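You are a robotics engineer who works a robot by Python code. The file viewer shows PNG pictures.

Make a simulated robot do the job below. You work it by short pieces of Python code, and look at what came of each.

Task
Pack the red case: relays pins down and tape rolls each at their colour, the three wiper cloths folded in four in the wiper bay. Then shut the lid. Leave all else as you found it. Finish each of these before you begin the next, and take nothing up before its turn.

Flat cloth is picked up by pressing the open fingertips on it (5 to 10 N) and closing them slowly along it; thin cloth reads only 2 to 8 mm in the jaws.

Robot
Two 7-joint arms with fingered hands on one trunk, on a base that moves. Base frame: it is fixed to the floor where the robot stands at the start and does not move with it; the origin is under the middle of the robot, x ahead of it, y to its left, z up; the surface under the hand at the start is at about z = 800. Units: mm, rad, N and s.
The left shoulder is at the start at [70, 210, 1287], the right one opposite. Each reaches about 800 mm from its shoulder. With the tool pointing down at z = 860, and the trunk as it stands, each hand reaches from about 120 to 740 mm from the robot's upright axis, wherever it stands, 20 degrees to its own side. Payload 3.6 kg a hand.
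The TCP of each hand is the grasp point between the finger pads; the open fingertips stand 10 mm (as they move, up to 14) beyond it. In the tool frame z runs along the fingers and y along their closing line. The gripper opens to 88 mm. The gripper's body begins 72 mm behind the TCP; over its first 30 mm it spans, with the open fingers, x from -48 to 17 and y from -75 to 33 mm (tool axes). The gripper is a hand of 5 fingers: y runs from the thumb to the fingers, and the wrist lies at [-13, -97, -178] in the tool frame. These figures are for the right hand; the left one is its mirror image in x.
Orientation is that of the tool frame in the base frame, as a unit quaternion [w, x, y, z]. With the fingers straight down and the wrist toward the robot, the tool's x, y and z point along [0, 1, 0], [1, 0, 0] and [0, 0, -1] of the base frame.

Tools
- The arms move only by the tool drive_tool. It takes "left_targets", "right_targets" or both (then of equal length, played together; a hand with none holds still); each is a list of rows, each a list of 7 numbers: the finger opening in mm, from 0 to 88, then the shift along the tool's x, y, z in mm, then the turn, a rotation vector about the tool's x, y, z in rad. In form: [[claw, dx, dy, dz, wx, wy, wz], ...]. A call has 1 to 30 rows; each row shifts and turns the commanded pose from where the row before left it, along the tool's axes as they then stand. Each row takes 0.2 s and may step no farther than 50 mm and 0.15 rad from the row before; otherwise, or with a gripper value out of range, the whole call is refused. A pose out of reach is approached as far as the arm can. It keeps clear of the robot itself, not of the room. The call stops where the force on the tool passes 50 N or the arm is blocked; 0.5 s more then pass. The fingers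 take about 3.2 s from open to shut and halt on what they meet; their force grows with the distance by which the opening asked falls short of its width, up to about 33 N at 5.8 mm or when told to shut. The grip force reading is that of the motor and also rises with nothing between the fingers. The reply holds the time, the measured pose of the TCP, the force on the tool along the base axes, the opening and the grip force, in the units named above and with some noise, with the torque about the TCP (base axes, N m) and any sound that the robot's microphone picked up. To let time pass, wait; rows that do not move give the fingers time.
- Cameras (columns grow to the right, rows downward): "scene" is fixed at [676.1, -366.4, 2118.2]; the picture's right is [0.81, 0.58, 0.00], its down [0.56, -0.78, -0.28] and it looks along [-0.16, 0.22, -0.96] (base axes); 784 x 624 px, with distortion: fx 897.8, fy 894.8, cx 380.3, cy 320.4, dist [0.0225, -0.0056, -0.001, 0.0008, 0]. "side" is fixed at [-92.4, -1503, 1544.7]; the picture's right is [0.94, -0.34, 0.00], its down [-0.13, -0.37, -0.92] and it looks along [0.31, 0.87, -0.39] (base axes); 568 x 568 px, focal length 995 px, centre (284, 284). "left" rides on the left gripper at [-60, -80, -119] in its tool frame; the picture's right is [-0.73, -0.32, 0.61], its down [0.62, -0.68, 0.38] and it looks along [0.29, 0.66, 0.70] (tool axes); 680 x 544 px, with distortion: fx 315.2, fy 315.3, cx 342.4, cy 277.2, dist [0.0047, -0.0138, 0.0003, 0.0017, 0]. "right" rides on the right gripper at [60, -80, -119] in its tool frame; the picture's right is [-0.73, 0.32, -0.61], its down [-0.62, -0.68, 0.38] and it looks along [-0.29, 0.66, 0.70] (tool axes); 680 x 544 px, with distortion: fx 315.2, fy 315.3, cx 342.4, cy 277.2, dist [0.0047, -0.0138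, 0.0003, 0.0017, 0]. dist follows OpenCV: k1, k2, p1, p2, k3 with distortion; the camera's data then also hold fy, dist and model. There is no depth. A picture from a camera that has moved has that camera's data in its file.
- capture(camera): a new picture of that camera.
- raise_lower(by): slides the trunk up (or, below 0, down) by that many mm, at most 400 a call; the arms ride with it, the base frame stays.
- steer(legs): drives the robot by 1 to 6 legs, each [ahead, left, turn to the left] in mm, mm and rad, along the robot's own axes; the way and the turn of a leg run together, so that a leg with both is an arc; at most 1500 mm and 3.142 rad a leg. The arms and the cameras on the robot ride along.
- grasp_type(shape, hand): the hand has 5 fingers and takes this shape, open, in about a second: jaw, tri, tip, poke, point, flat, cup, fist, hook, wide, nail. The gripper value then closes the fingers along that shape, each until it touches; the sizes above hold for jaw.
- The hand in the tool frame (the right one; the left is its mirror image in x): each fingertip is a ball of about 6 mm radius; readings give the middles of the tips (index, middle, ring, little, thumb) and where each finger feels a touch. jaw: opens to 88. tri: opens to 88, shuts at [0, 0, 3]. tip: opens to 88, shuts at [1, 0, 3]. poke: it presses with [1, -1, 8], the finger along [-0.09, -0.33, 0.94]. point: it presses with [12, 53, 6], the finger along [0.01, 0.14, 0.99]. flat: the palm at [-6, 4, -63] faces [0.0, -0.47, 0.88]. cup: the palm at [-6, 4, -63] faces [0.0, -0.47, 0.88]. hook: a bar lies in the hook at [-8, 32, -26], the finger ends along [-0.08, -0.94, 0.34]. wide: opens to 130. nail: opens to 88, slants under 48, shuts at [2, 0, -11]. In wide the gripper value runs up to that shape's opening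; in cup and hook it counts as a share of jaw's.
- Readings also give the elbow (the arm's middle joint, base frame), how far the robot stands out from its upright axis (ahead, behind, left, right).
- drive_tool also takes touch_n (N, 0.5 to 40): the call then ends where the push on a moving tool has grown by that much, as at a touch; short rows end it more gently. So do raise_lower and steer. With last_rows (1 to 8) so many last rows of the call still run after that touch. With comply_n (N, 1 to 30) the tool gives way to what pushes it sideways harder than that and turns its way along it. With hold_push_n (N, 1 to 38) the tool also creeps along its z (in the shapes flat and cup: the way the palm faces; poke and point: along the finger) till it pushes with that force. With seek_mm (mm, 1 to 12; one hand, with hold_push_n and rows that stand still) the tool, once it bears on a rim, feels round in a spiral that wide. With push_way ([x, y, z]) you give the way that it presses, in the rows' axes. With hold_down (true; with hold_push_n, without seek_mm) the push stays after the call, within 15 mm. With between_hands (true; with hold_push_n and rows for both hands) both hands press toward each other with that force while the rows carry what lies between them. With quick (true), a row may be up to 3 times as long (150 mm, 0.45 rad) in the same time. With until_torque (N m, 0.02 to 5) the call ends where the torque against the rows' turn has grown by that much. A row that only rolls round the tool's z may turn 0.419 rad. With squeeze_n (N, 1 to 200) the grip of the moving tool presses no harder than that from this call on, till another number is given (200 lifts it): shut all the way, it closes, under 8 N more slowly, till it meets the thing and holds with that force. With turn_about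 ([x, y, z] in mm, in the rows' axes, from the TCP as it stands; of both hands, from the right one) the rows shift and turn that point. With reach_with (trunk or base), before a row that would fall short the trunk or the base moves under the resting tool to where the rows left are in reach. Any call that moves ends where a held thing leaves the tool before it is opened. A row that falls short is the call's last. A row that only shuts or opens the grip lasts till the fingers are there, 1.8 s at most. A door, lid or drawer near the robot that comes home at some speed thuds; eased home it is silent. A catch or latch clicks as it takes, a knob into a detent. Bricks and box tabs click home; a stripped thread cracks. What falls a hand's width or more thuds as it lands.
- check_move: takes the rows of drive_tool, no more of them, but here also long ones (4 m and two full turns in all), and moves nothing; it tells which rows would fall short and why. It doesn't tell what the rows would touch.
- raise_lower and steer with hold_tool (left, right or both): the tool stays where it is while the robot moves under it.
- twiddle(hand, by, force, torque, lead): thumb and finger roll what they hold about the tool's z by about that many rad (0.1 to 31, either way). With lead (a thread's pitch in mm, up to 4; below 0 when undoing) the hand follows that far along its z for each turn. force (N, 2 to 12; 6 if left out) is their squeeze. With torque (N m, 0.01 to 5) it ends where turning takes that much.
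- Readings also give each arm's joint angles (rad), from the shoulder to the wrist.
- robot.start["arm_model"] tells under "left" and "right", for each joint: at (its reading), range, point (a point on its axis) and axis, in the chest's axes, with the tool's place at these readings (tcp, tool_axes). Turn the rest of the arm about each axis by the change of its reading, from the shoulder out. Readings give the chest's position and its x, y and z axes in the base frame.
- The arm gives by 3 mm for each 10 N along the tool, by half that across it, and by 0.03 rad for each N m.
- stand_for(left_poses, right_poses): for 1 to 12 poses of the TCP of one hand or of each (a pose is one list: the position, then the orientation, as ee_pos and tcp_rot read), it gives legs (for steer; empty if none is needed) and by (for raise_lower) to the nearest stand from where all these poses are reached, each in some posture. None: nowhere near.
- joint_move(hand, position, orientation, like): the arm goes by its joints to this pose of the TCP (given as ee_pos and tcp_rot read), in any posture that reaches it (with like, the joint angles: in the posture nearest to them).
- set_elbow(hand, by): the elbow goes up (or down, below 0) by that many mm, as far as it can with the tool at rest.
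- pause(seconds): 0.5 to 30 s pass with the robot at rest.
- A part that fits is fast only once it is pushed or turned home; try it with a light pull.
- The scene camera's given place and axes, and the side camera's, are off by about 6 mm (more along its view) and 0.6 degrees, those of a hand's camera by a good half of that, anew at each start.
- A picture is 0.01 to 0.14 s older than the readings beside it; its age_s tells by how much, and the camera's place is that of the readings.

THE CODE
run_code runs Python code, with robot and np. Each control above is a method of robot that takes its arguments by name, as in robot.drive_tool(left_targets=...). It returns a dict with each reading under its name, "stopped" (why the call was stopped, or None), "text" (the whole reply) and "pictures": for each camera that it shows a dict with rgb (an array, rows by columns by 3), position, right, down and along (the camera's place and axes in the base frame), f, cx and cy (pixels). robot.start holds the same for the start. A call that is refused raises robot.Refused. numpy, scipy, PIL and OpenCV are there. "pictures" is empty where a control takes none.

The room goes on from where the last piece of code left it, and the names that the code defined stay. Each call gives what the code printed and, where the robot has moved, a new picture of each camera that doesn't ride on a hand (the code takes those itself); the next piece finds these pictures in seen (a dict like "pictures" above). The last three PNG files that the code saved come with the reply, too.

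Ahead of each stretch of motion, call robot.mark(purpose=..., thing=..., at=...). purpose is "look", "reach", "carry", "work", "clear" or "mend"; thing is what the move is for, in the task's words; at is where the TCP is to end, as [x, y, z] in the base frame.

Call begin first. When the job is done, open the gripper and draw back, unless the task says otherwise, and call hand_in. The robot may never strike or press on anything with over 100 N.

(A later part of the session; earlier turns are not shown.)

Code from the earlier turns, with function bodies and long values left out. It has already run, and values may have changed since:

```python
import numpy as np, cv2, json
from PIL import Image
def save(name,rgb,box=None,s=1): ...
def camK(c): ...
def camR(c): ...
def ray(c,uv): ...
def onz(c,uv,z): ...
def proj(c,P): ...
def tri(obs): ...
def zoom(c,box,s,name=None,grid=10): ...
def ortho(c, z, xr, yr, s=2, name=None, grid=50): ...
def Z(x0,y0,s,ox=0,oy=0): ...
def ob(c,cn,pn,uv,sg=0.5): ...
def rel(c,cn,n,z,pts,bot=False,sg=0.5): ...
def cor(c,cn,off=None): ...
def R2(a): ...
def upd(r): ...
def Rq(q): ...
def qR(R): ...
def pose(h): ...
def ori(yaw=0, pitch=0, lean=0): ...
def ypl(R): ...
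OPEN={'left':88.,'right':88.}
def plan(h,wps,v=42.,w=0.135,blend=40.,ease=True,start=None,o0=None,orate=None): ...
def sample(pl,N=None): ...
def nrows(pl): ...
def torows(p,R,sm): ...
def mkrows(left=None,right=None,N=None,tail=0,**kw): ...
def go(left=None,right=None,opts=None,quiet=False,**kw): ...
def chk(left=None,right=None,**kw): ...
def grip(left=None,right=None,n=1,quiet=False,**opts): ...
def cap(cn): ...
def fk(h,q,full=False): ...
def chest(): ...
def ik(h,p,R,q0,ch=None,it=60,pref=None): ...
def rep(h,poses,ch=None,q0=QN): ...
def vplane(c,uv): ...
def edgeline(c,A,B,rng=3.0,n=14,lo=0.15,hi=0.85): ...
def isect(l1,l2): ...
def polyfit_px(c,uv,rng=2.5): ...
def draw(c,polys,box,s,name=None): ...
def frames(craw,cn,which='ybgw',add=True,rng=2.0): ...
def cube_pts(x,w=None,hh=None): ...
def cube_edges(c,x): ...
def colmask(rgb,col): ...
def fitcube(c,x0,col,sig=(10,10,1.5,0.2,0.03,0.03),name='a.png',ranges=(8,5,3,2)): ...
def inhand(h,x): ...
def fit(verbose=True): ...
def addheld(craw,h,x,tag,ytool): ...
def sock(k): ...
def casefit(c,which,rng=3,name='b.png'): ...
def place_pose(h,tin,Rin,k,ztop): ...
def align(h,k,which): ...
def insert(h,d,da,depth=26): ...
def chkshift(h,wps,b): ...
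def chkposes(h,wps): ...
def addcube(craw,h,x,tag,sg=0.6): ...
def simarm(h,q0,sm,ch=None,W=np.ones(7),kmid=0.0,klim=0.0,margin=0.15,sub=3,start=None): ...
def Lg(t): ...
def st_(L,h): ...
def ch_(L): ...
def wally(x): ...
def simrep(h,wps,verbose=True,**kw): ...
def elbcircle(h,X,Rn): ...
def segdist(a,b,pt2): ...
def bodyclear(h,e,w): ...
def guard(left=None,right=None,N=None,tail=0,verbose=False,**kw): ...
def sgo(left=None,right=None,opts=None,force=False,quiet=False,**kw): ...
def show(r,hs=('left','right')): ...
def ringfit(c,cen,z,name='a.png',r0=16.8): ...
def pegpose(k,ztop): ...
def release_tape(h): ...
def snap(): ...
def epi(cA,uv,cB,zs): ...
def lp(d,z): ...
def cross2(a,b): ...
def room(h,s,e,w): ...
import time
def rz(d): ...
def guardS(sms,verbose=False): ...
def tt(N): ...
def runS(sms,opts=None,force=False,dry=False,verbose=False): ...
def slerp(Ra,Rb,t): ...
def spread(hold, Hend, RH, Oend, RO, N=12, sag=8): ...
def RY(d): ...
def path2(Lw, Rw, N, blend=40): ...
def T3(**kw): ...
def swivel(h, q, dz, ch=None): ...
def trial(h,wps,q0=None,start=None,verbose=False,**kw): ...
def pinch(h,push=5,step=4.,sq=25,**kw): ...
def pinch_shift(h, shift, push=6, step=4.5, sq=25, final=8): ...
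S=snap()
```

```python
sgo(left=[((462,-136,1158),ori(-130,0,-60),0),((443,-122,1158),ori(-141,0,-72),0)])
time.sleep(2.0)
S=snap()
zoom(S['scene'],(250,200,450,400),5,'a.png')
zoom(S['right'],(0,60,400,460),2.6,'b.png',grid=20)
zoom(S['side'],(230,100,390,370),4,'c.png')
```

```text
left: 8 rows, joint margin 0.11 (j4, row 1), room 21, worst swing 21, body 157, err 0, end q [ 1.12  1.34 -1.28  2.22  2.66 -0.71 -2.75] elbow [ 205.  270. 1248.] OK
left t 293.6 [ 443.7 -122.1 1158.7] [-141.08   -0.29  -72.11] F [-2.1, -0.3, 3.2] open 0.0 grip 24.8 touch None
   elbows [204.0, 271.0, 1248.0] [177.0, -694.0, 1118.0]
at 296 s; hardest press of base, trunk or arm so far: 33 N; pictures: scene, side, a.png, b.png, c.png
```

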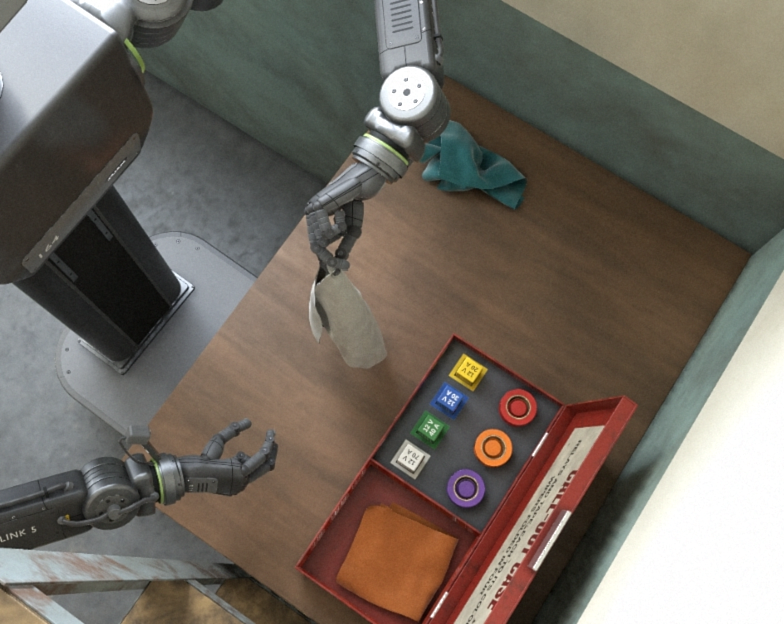

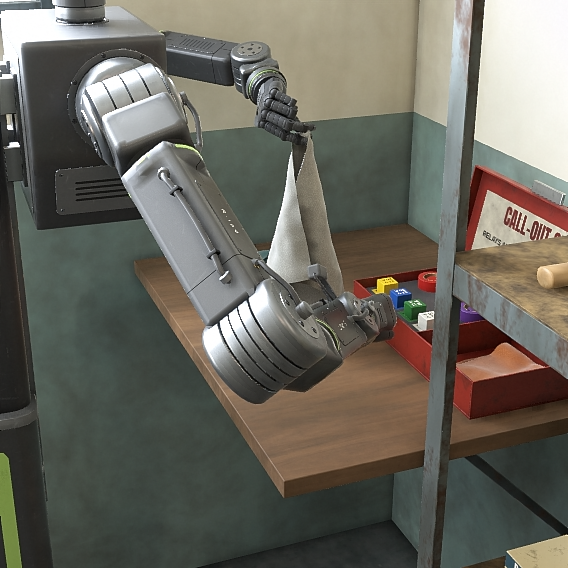

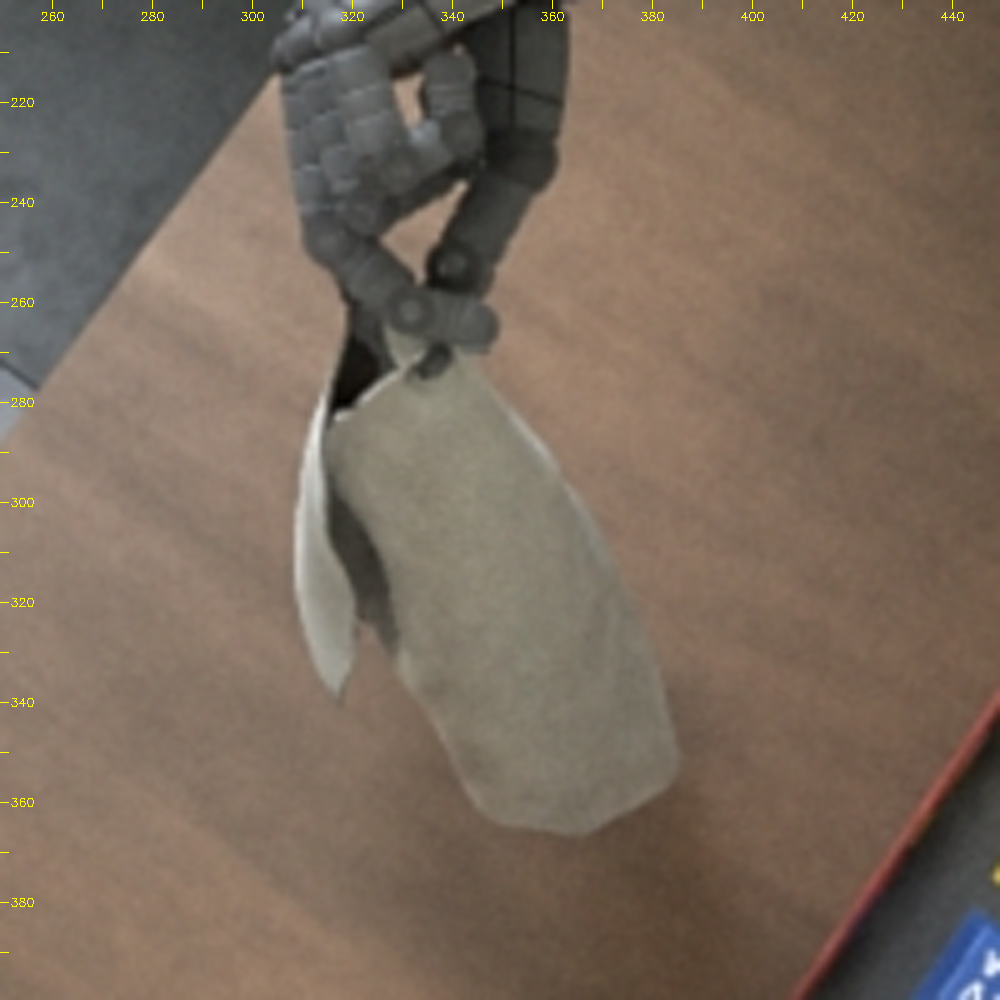

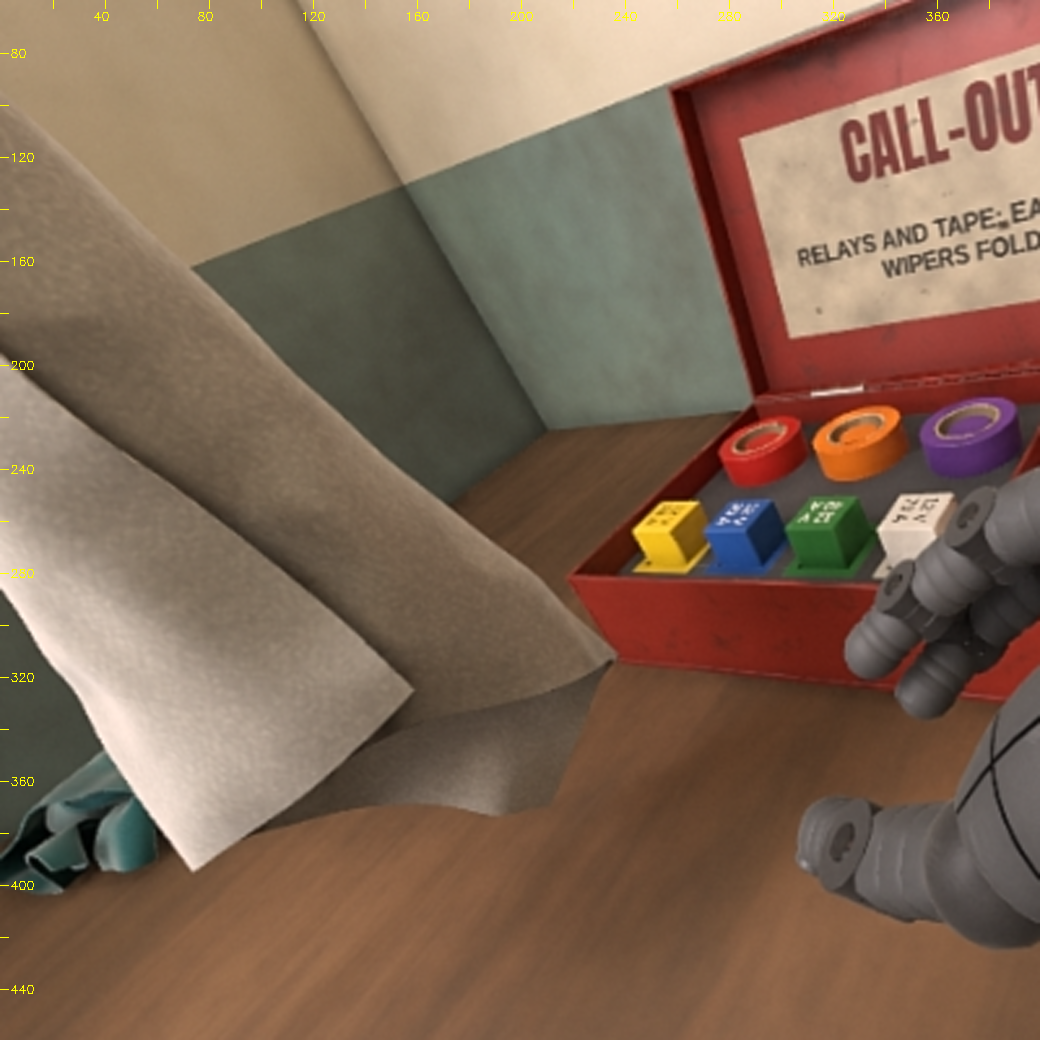

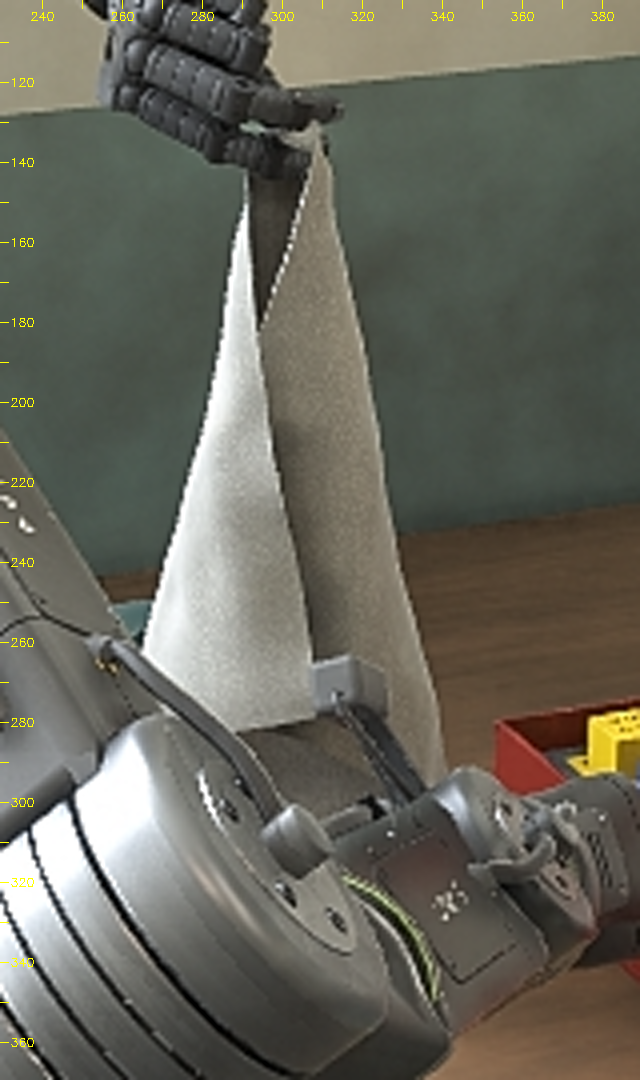

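```python
Bp=T3(scene=(317.5,339.5),right=(159,325),side=(308.5,279))
for uv in[(140,342),(120,358),(100,375),(75,394)]:
    print('low',uv,epi(S['right'],uv,S['scene'],[900,910,920,930]))
for uv in[(130,300),(100,275)]:
    print('up',uv,epi(S['right'],uv,S['scene'],[940,950,960,970,980]))
for uv in[(160,337),(200,330),(236,313)]:
    print('D hem',uv,epi(S['right'],uv,S['scene'],[880,890,900,910,920]))
```

```text
[ 429.6 -165.1  937.6] [[np.float64(0.6), np.float64(0.9)], [np.float64(-2.8), np.float64(2.4)], [np.float64(0.6), np.float64(-0.4)]]
low (140, 342) {900: (array([435., -87., 900.]), array([356., 307.])), 910: (array([ 430., -108.,  910.]), array([344., 314.])), 920: (array([ 425., -129.,  920.]), array([332., 321.])), 930: (array([ 420., -150.,  930.]), array([319., 329.]))}
low (120, 358) {900: (array([416., -85., 900.]), array([346., 298.])), 910: (array([ 412., -106.,  910.]), array([335., 306.])), 920: (array([ 408., -127.,  920.]), array([323., 313.])), 930: (array([ 405., -147.,  930.]), array([312., 322.]))}
low (100, 375) {900: (array([398., -84., 900.]), array([336., 290.])), 910: (array([ 395., -105.,  910.]), array([325., 298.])), 920: (array([ 392., -126.,  920.]), array([314., 307.])), 930: (array([ 390., -146.,  930.]), array([303., 315.]))}
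low (75, 394) {900: (array([378., -79., 900.]), array([327., 280.])), 910: (array([ 376., -100.,  910.]), array([317., 289.])), 920: (array([ 375., -122.,  920.]), array([306., 298.])), 930: (array([ 374., -143.,  930.]), array([296., 307.]))}
up (130, 300) {940: (array([449., -98., 940.]), array([358., 310.])), 950: (array([ 441., -125.,  950.]), array([341., 320.])), 960: (array([ 432., -153.,  960.]), array([324., 330.])), 970: (array([ 424., -180.,  970.]), array([306., 341.])), 980: (array([ 415., -208.,  980.]), array([288., 352.]))}
up (100, 275) {940: (array([479.,  19., 940.]), array([425., 256.])), 950: (array([467., -19., 950.]), array([403., 271.])), 960: (array([456., -57., 960.]), array([380., 285.])), 970: (array([445., -96., 970.]), array([356., 301.])), 980: (array([ 434., -134.,  980.]), array([332., 316.]))}
D hem (160, 337) {880: (array([457., -68., 880.]), array([376., 308.])), 890: (array([451., -87., 890.]), array([365., 315.])), 900: (array([ 445., -107.,  900.]), array([353., 321.])), 910: (array([ 439., -126.,  910.]), array([341., 327.])), 920: (array([ 433., -145.,  920.]), array([330., 334.]))}
D hem (200, 330) {880: (array([ 474., -114.,  880.]), array([367., 340.])), 890: (array([ 467., -130.,  890.]), array([356., 344.])), 900: (array([ 460., -147.,  900.]), array([345., 349.])), 910: (array([ 453., -163.,  910.]), array([334., 354.])), 920: (array([ 447., -180.,  920.]), array([322., 359.]))}
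D hem (236, 313) {880: (array([ 502., -139.,  880.]), array([372., 365.])), 890: (array([ 493., -154.,  890.]), array([361., 368.])), 900: (array([ 485., -170.,  900.]), array([350., 372.])), 910: (array([ 476., -185.,  910.]), array([338., 375.])), 920: (array([ 468., -200.,  920.]), array([326., 379.]))}
at 296 s; hardest press of base, trunk or arm so far: 33 N; pictures: none, as the robot has not moved
```

```python
R=ori(14,0,-74);z=R.apply([0,0,1]);T=np.array([424.5,-156,947.5])
robot.mark(purpose='reach',thing='second corner of the white wiper cloth',at=list(T))
sgo(right=[(T-55*z,R,24),(T,R,24)],v=26,blend=30)
time.sleep(0.5)
S=snap()
zoom(S['right'],(180,200,480,460),3.5,'b.png',grid=20)
zoom(S['scene'],(270,270,390,400),7,'a.png')
```

```text
right: 8 rows, joint margin 0.50 (j4, row 1), room 58, worst swing -12, body 102, err 0, end q [ 0.52  0.64 -1.32  1.84  0.09 -0.05  1.98] elbow [ 248. -603. 1059.] OK
right t 299.5 [ 424.4 -156.4  948.2] [ 1.380e+01 -1.000e-02 -7.368e+01] F [3.2, -1.2, 1.0] open 22.4 grip 0.1 touch None
   elbows [203.0, 271.0, 1248.0] [246.0, -605.0, 1057.9]
at 300 s; hardest press of base, trunk or arm so far: 33 N; pictures: scene, side, b.png, a.png
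```

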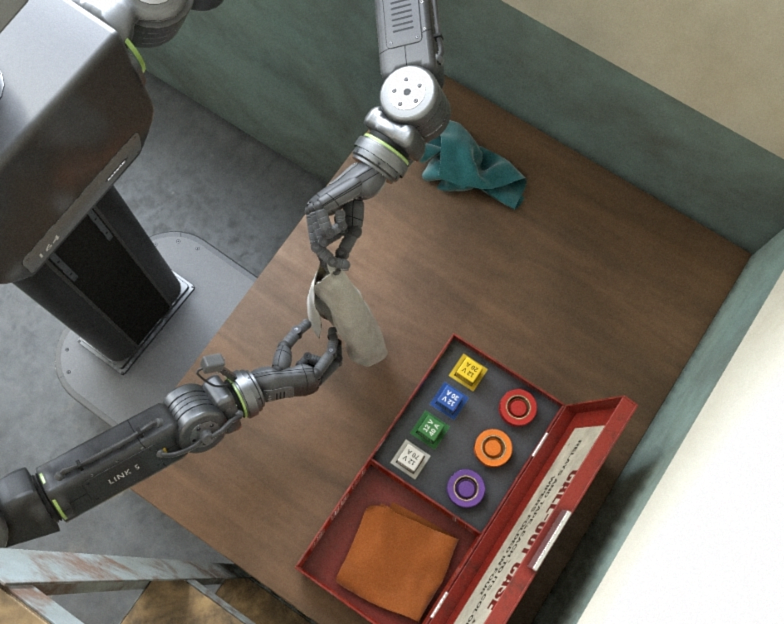

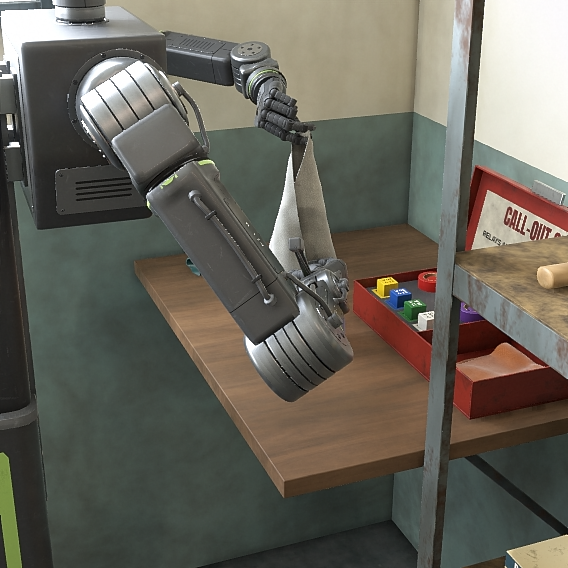

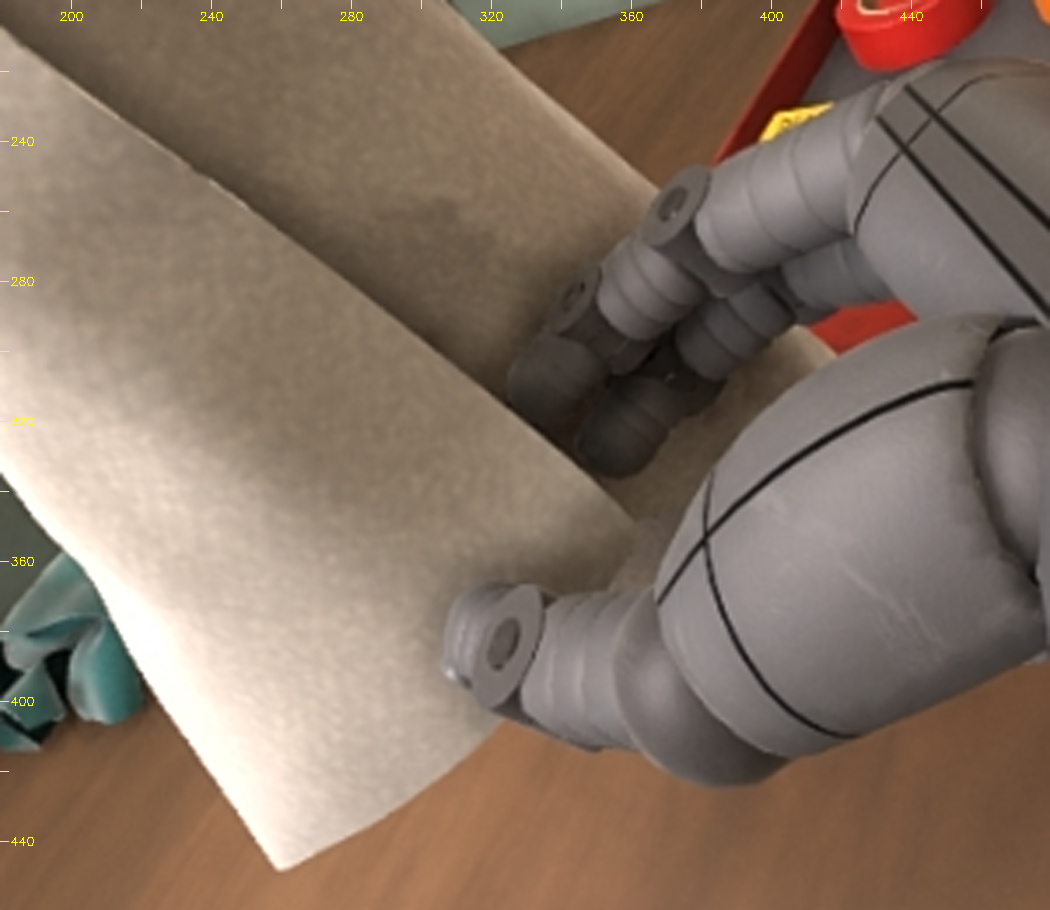

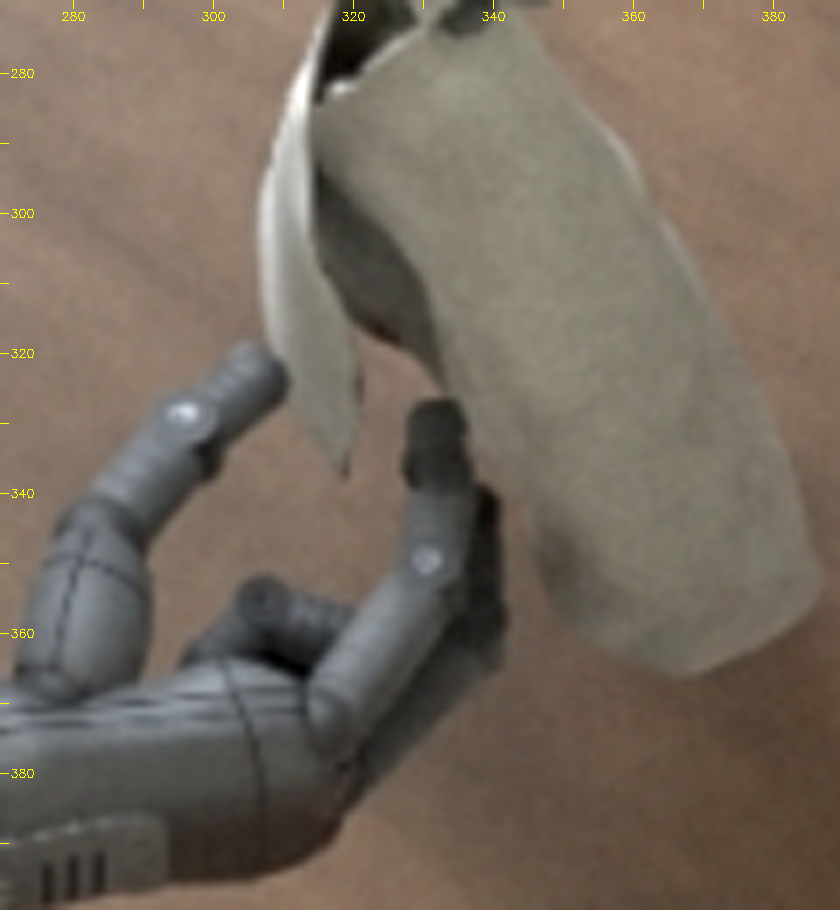

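```python
def spread2(Lw,u1,l1,RO,N,sag=10,ts=(0,1),o='right',hold='left'):
    sh=sample(plan(hold,Lw),N);p0,_=pose(hold);q0,R0o=pose(o)
    d0=q0-p0;l0=np.linalg.norm(d0);u0=d0/l0;u1=np.array(u1,float);u1/=np.linalg.norm(u1);th=np.arccos(u0@u1);so=[]
    for (p,Rn,_),t in zip(sh,tt(N)):
        t=np.interp(t,np.linspace(0,1,len(ts)),ts)
        u=(np.sin((1-t)*th)*u0+np.sin(t*th)*u1)/np.sin(th)
        so.append((p+u*(l0+(l1-l0)*t-sag*4*t*(1-t)),slerp(R0o,RO,t),0.))
    return {hold:[(a,b,0.) for a,b,_ in sh],o:so}
RLw=ori(-28,12,0);RRw=ori(33,12,-4)
Lw=[((462,-112,1140),ori(-128,0,-52),0),((480,-85,1115),ori(-95,0,-28),0),((500,-50,1088),ori(-60,5,-8),0),((512,-22,1068),RLw,0)]
sm=spread2(Lw,(0,-1,0),218,RRw,20)
runS(sm,dry=True,verbose=True)
```

```text
left: 20 rows, joint margin 0.23 (j4, row 7), room 20, worst swing 20, body 160, err 0, end q [ 1.37  1.33 -1.58  2.28  0.86 -0.72  0.75] elbow [ 212.  270. 1263.] OK
    [ 447. -119. 1155.] [-139.    0.  -69.] [ 1.15  1.34 -1.29  2.22  2.57 -0.69 -2.62] [ 206.  271. 1250.]
    [ 452. -117. 1150.] [-135.    0.  -63.] [ 1.22  1.33 -1.34  2.24  2.43 -0.66 -2.37] [ 211.  270. 1255.]
    [ 458. -114. 1144.] [-131.    0.  -56.] [ 1.3   1.31 -1.39  2.24  2.28 -0.67 -2.12] [ 218.  268. 1260.]
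    [ 462. -110. 1139.] [-126.    0.  -51.] [ 1.37  1.29 -1.43  2.25  2.14 -0.67 -1.88] [ 224.  266. 1265.]
    [ 466. -106. 1134.] [-120.    1.  -46.] [ 1.41  1.29 -1.47  2.27  2.02 -0.66 -1.66] [ 225.  266. 1268.]
    [ 470. -101. 1130.] [-114.    2.  -42.] [ 1.45  1.28 -1.5   2.28  1.9  -0.66 -1.44] [ 228.  265. 1272.]
    [ 473.  -96. 1125.] [-108.    2.  -38.] [ 1.49  1.27 -1.53  2.28  1.79 -0.68 -1.22] [ 233.  263. 1275.]
    [ 476.  -91. 1121.] [-102.    1.  -33.] [ 1.52  1.25 -1.55  2.28  1.69 -0.72 -1.01] [ 239.  261. 1277.]
    [ 479.  -86. 1116.] [-96.   0. -29.] [ 1.54  1.22 -1.56  2.27  1.62 -0.77 -0.83] [ 245.  258. 1280.]
    [ 483.  -80. 1111.] [-90.   1. -25.] [ 1.54  1.22 -1.57  2.26  1.57 -0.77 -0.69] [ 246.  258. 1279.]
    [ 487.  -73. 1106.] [-84.   3. -22.] [ 1.54  1.23 -1.58  2.25  1.54 -0.77 -0.56] [ 244.  258. 1278.]
    [ 490.  -67. 1101.] [-77.   4. -18.] [ 1.53  1.23 -1.58  2.23  1.51 -0.76 -0.43] [ 242.  259. 1277.]
    [ 494.  -60. 1096.] [-70.   5. -14.] [ 1.52  1.24 -1.59  2.21  1.48 -0.76 -0.31] [ 241.  260. 1276.]
    [ 498.  -54. 1091.] [-64.   5. -10.] [ 1.52  1.24 -1.59  2.2   1.46 -0.77 -0.18] [ 240.  260. 1275.]
    [ 501.  -47. 1086.] [-57.   6.  -7.] [ 1.5   1.25 -1.6   2.2   1.4  -0.76 -0.04] [ 236.  262. 1274.]
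    [ 504.  -41. 1082.] [-50.   8.  -6.] [ 1.48  1.28 -1.6   2.22  1.27 -0.72  0.14] [ 229.  265. 1271.]
    [ 507.  -35. 1077.] [-43.   9.  -4.] [ 1.45  1.3  -1.6   2.24  1.14 -0.71  0.34] [ 222.  267. 1269.]
    [ 509.  -28. 1073.] [-35.  11.  -2.] [ 1.41  1.32 -1.6   2.26  1.   -0.71  0.54] [ 216.  269. 1266.]
    [ 511.  -24. 1069.] [-30.  12.  -1.] [ 1.39  1.33 -1.59  2.27  0.9  -0.72  0.69] [ 213.  270. 1264.]
    [ 512.  -22. 1068.] [-28.  12.   0.] [ 1.37  1.33 -1.58  2.28  0.86 -0.72  0.75] [ 212.  270. 1263.]
right: 20 rows, joint margin 0.33 (j4, row 18), room 23, worst swing -11, body 105, err 0, end q [ 1.71  0.66 -1.95  2.18  0.62 -0.84  1.41] elbow [ 370. -608. 1309.] OK
    [ 428. -163.  948.] [ 14.   1. -72.] [ 0.54  0.66 -1.34  1.86  0.14 -0.07  1.93] [ 251. -608. 1065.]
    [ 434. -175.  947.] [ 15.   2. -68.] [ 0.6   0.7  -1.38  1.88  0.14 -0.09  1.92] [ 260. -618. 1079.]
    [ 440. -187.  948.] [ 15.   3. -65.] [ 0.67  0.74 -1.43  1.9   0.15 -0.12  1.91] [ 268. -627. 1093.]
    [ 445. -197.  950.] [ 16.   4. -61.] [ 0.74  0.77 -1.48  1.92  0.16 -0.15  1.9 ] [ 275. -634. 1107.]
    [ 450. -206.  954.] [ 17.   5. -57.] [ 0.81  0.8  -1.53  1.95  0.17 -0.18  1.88] [ 282. -640. 1122.]
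    [ 454. -215.  958.] [ 18.   6. -54.] [ 0.88  0.82 -1.58  1.98  0.18 -0.22  1.86] [ 289. -645. 1136.]
    [ 458. -222.  963.] [ 19.   7. -50.] [ 0.95  0.84 -1.63  2.    0.2  -0.26  1.83] [ 296. -650. 1150.]
    [ 462. -229.  969.] [ 20.   8. -46.] [ 1.03  0.85 -1.68  2.03  0.23 -0.3   1.8 ] [ 302. -653. 1165.]
    [ 466. -235.  975.] [ 21.   8. -42.] [ 1.1   0.86 -1.73  2.06  0.26 -0.34  1.77] [ 308. -655. 1179.]
    [ 471. -239.  982.] [ 22.   9. -39.] [ 1.18  0.86 -1.77  2.08  0.29 -0.38  1.73] [ 315. -655. 1193.]
    [ 476. -243.  989.] [ 23.  10. -35.] [ 1.25  0.85 -1.81  2.1   0.32 -0.43  1.69] [ 321. -654. 1206.]
    [ 481. -245.  997.] [ 24.  10. -31.] [ 1.31  0.84 -1.84  2.12  0.36 -0.48  1.65] [ 327. -652. 1219.]
    [ 486. -247. 1005.] [ 25.  11. -27.] [ 1.38  0.83 -1.87  2.13  0.4  -0.53  1.62] [ 334. -649. 1231.]
    [ 491. -248. 1014.] [ 26.  11. -23.] [ 1.44  0.81 -1.9   2.15  0.43 -0.58  1.58] [ 340. -645. 1244.]
    [ 495. -248. 1024.] [ 28.  12. -20.] [ 1.5   0.79 -1.91  2.16  0.47 -0.63  1.54] [ 346. -640. 1257.]
    [ 499. -247. 1034.] [ 29.  12. -16.] [ 1.55  0.76 -1.93  2.17  0.5  -0.69  1.51] [ 352. -634. 1269.]
    [ 504. -246. 1045.] [ 30.  12. -12.] [ 1.61  0.73 -1.94  2.18  0.54 -0.74  1.48] [ 358. -626. 1282.]
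    [ 508. -243. 1056.] [32. 12. -8.] [ 1.66  0.7  -1.94  2.18  0.58 -0.79  1.45] [ 364. -618. 1296.]
    [ 511. -241. 1064.] [33. 12. -5.] [ 1.69  0.67 -1.95  2.18  0.61 -0.83  1.42] [ 368. -611. 1305.]
    [ 512. -240. 1068.] [33. 12. -4.] [ 1.71  0.66 -1.95  2.18  0.62 -0.84  1.41] [ 370. -608. 1309.]
   left_targets max step 9.0 0.129
   right_targets max step 13.9 0.067
at 300 s; hardest press of base, trunk or arm so far: 33 N; pictures: scene, side
```

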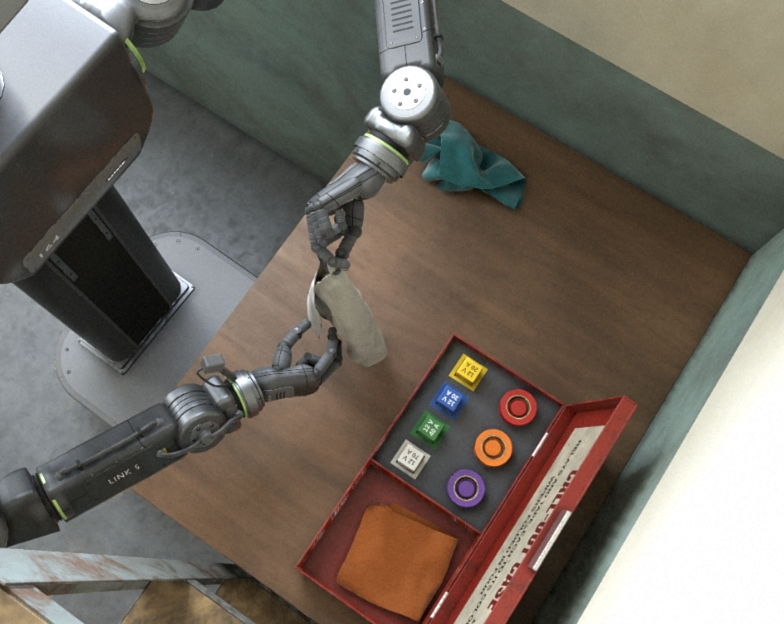

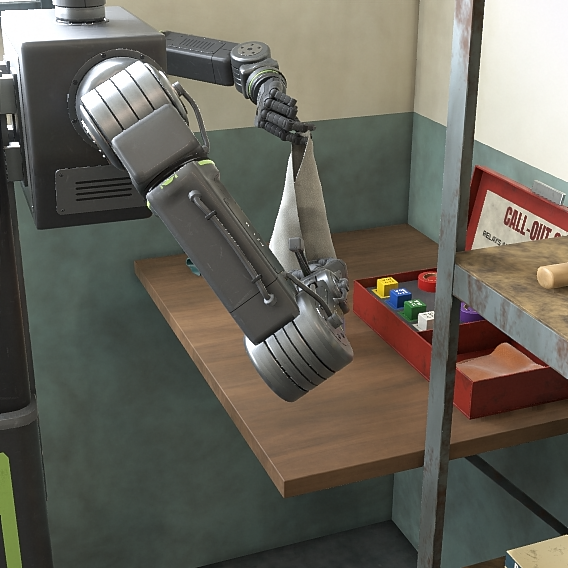

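```python
r=upd(robot.drive_tool(right_targets=[[20,0,0,4,0,0,0]]));OPEN['right']=20
pinch('right',0,step=7)
Lw=[((464,-112,1155),ori(-128,0,-52),0),((484,-85,1142),ori(-95,0,-28),0),((502,-50,1112),ori(-60,5,-8),0),((512,-22,1074),RLw,0)]
robot.mark(purpose='work',thing='white wiper cloth (spread it between both hands)',at=[512,-240,1074])
runS(spread2(Lw,(0,-1,0),217,RRw,20))
time.sleep(1.2)
S=snap()
zoom(S['scene'],(280,200,490,460),4,'a.png')
Image.fromarray(np.hstack([S['left']['rgb'],S['right']['rgb']])).save('b.png')
zoom(S['side'],(250,150,450,390),4,'c.png')
```

```text
right t 302.3 [ 423.1 -152.6  946.6] [ 1.380e+01 -1.000e-02 -7.368e+01] F [3.4, -1.2, 1.0] open 1.7 grip 25.2 touch None
left: 20 rows, joint margin 0.23 (j4, row 20), room 20, worst swing 20, body 160, err 0, end q [ 1.41  1.33 -1.61  2.28  0.88 -0.73  0.74] elbow [ 212.  271. 1266.] OK
right: 20 rows, joint margin 0.32 (j4, row 17), room 23, worst swing -11, body 104, err 0, end q [ 1.74  0.65 -1.95  2.18  0.64 -0.84  1.42] elbow [ 370. -607. 1316.] OK
   left_targets max step 10.9 0.129
   right_targets max step 15.1 0.067
left t 307.3 [ 511.9  -22.8 1074.1] [-28.05  11.89   0.04] F [-0.2, -0.5, 0.4] open 0.0 grip 25.3 touch None
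right t 307.3 [ 513.4 -239.6 1073.9] [32.81 12.09 -4.25] F [1.3, -0.5, -0.2] open 0.0 grip 24.8 touch None
   elbows [209.0, 270.0, 1258.0] [371.0, -601.0, 1337.0]
at 309 s; hardest press of base, trunk or arm so far: 33 N; pictures: scene, side, a.png, b.png, c.png
```

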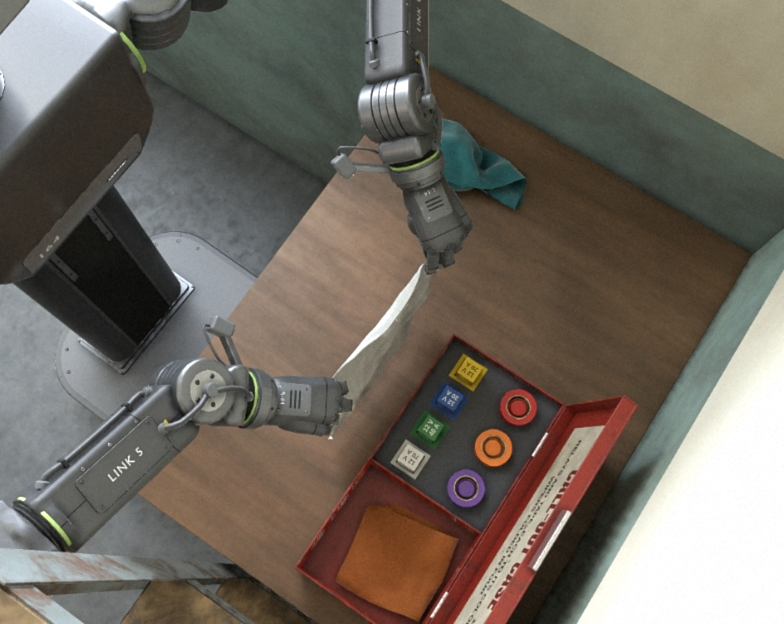

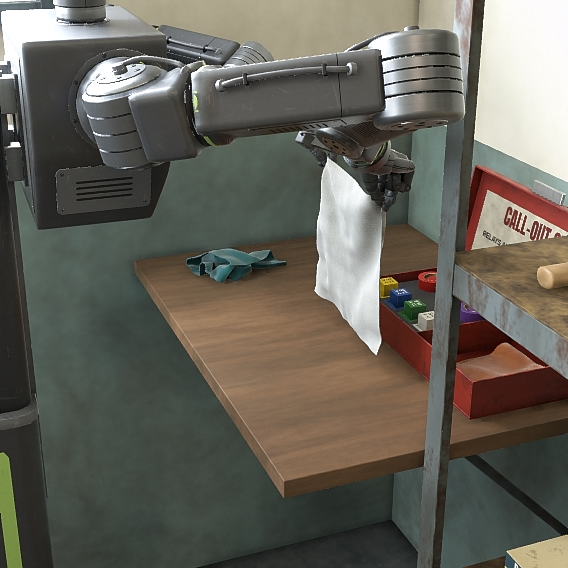

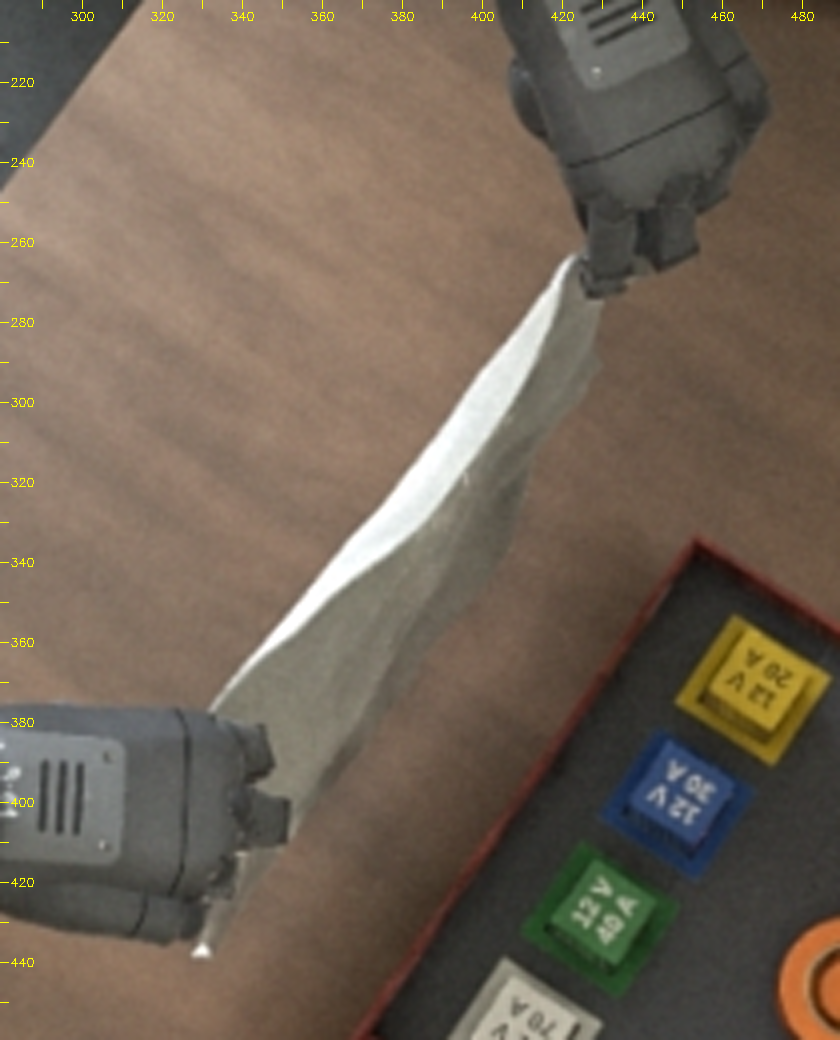

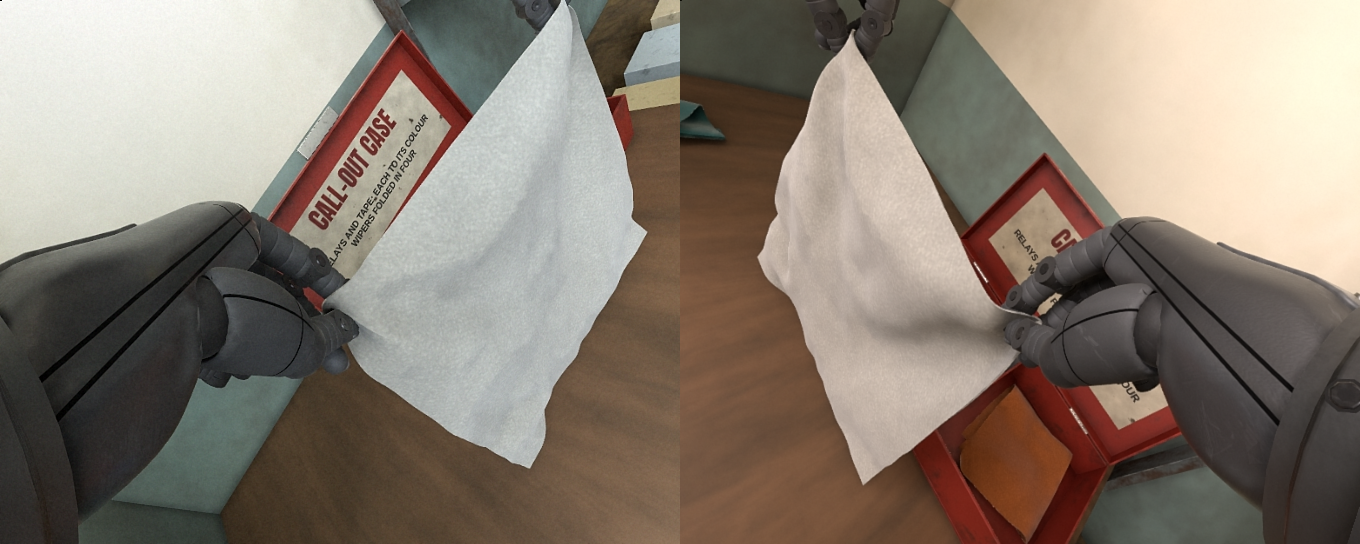

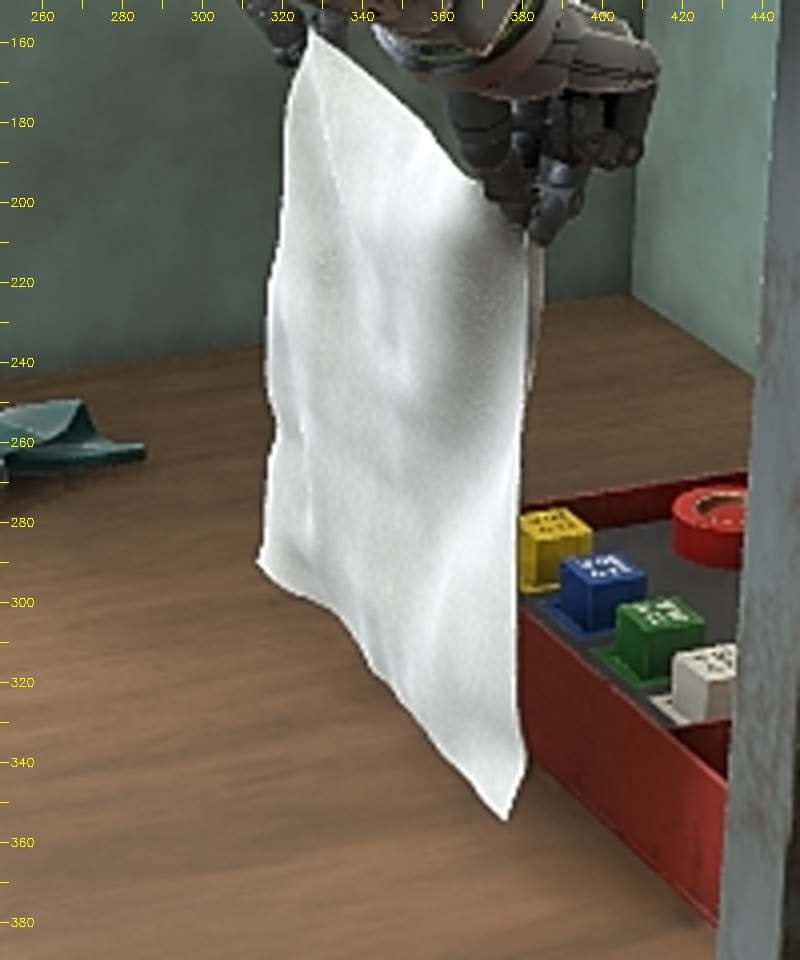

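```python
Dp=T3(side=(314,290.5),right=(77,257),left=(530,468))
Cp=T3(side=(376,354.5),right=(184,485),left=(647,232),scene=(330,438))
print(np.linalg.norm(Dp-Cp),pose('left')[0]-Dp,pose('right')[0]-Cp)
Lw=[((510,-20,1036),RLw,0),((452,-18,1006),RLw,0),((384,-18,940),RLw,0),((330,-18,884),ori(-32,8,0),0)]
Rw=[((510,-240,1036),RRw,0),((452,-240,1006),RRw,0),((384,-240,940),RRw,0),((330,-240,884),ori(36,8,-4),0)]
robot.mark(purpose='work',thing='white wiper cloth (lay its lower half flat for the first fold)',at=[330,-240,884])
runS(path2(Lw,Rw,15,blend=25))
time.sleep(0.4)
S=snap()
ortho(S['scene'],802,(260,600),(-320,100),2.5,'a.png')
Image.fromarray(np.hstack([S['left']['rgb'],S['right']['rgb']])).save('b.png')
```

```text
[499.1 -10.  843. ] [[np.float64(-0.1), np.float64(0.1)], [np.float64(-0.1), np.float64(-0.3)], [np.float64(-0.2), np.float64(-0.4)]]
[ 507.8 -255.8  834. ] [[np.float64(0.3), np.float64(0.3)], [np.float64(-1.0), np.float64(-2.0)], [np.float64(-1.5), np.float64(-0.4)], [np.float64(-1.4), np.float64(0.3)]]
246.09859889128919 [ 12.75866952 -12.75665218 231.06645549] [  5.59976247  16.22450872 239.87559835]
left: 15 rows, joint margin 0.07 (j4, row 9), room 9, worst swing 9, body 120, err 0, end q [ 0.64  1.42 -1.74  2.38 -0.41 -0.61  1.43] elbow [ 154.  278. 1220.] NOT OK
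right: 15 rows, joint margin 0.15 (j4, row 10), room 22, worst swing -13, body 47, err 0, end q [ 1.18  0.52 -2.26  2.31 -0.17 -1.2   1.77] elbow [ 361. -575. 1160.] OK
   left_targets max step 20.1 0.026
   right_targets max step 20.1 0.023
Traceback (most recent call last):
  File "code131", line 7, in <module>
    runS(path2(Lw,Rw,15,blend=25))
    ~~~~^^^^^^^^^^^^^^^^^^^^^^^^^^
  File "code82", line 31, in runS
    if not(ok or force): raise RuntimeError('not moved')
                         ^^^^^^^^^^^^^^^^^^^^^^^^^^^^^^^
RuntimeError: not moved
at 309 s; hardest press of base, trunk or arm so far: 33 N; pictures: scene, side
```

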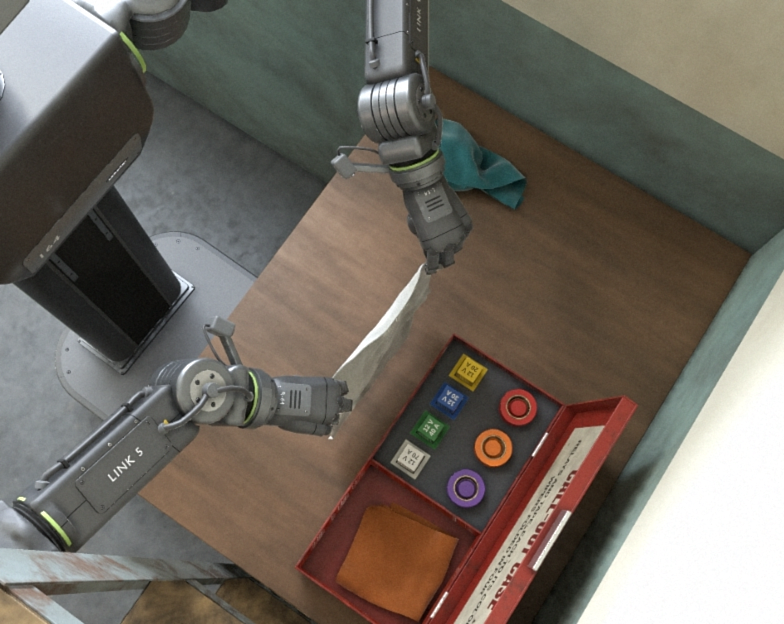

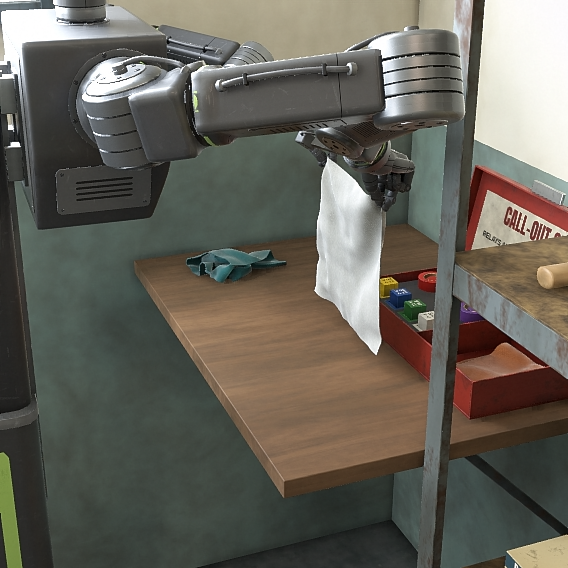

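```python
def laypath(y0,dy,RLa,RRa,RLb,RRb,xe=340,ze=892,zl=-8):
    Lw=[((510,y0+12,1036+zl),RLa,0),((452,y0,1006+zl),slerp(RLa,RLb,.4),0),((388,y0,944+zl),slerp(RLa,RLb,.8),0),((xe+2,y0,ze+zl),RLb,0)]
    Rw=[((510,y0+12-dy,1036),RRa,0),((452,y0-dy,1006),slerp(RRa,RRb,.4),0),((388,y0-dy,944),slerp(RRa,RRb,.8),0),((xe,y0-dy,ze),RRb,0)]
    return path2(Lw,Rw,15,blend=25)
for y0,RLb,RRb in[(-45,ori(-35,0,0),ori(33,0,-4)),(-40,ori(-30,-5,0),ori(30,0,-8)),(-50,ori(-35,3,5),ori(30,3,-8))]:
    print(y0);guardS(laypath(y0,220,ori(-30,8,0),ori(31,10,-4),RLb,RRb))
```

```text
-45
left: 15 rows, joint margin 0.09 (j4, row 11), room 22, worst swing 22, body 109, err 0, end q [ 0.75  1.29 -1.72  2.39  0.05 -0.74  1.08] elbow [ 187.  266. 1198.] OK
right: 15 rows, joint margin 0.15 (j4, row 11), room 22, worst swing -13, body 64, err 0, end q [ 1.3   0.56 -2.26  2.34  0.07 -1.15  1.75] elbow [ 369. -586. 1192.] OK
-40
left: 15 rows, joint margin 0.09 (j4, row 11), room 23, worst swing 23, body 107, err 0, end q [ 0.8   1.26 -1.73  2.4   0.18 -0.86  1.09] elbow [ 197.  263. 1196.] OK
right: 15 rows, joint margin 0.15 (j4, row 11), room 22, worst swing -12, body 67, err 0, end q [ 1.27  0.59 -2.23  2.33  0.06 -1.12  1.8 ] elbow [ 364. -592. 1187.] OK
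-50
left: 15 rows, joint margin 0.11 (j4, row 10), room 20, worst swing 20, body 120, err 0, end q [ 0.71  1.32 -1.68  2.36  0.03 -0.6   1.13] elbow [ 179.  269. 1202.] OK
right: 15 rows, joint margin 0.13 (j4, row 11), room 22, worst swing -8, body 60, err 0, end q [ 1.23  0.65 -2.24  2.35 -0.05 -1.11  1.79] elbow [ 350. -609. 1181.] OK
at 309 s; hardest press of base, trunk or arm so far: 33 N; pictures: none, as the robot has not moved
```

```python
robot.mark(purpose='work',thing='white wiper cloth (lay its lower half flat for the first fold)',at=[340,-265,892])
runS(laypath(-45,220,ori(-30,8,0),ori(31,10,-4),ori(-35,0,0),ori(33,0,-4)))
time.sleep(0.4)
S=snap()
ortho(S['scene'],802,(260,600),(-340,80),2.5,'a.png')
Image.fromarray(np.hstack([S['left']['rgb'],S['right']['rgb']])).save('b.png')
```

```text
left: 15 rows, joint margin 0.09 (j4, row 11), room 22, worst swing 22, body 109, err 0, end q [ 0.75  1.29 -1.72  2.39  0.05 -0.74  1.08] elbow [ 187.  266. 1198.] OK
right: 15 rows, joint margin 0.15 (j4, row 11), room 22, worst swing -13, body 64, err 0, end q [ 1.3   0.56 -2.26  2.34  0.07 -1.15  1.75] elbow [ 369. -586. 1192.] OK
   left_targets max step 19.9 0.032
   right_targets max step 19.9 0.022
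left t 312.2 [342.  -44.4 884.1] [-35.08   0.15   0.21] F [0.4, 0.0, -0.1] open 0.0 grip 25.2 touch None
right t 312.2 [ 339.1 -265.5  891.7] [ 3.328e+01  3.000e-02 -3.790e+00] F [1.1, -0.6, 0.1] open 0.0 grip 24.8 touch None
   elbows [186.0, 266.0, 1201.0] [361.0, -593.0, 1183.0]
at 312 s; hardest press of base, trunk or arm so far: 33 N; pictures: scene, side, a.png, b.png
```

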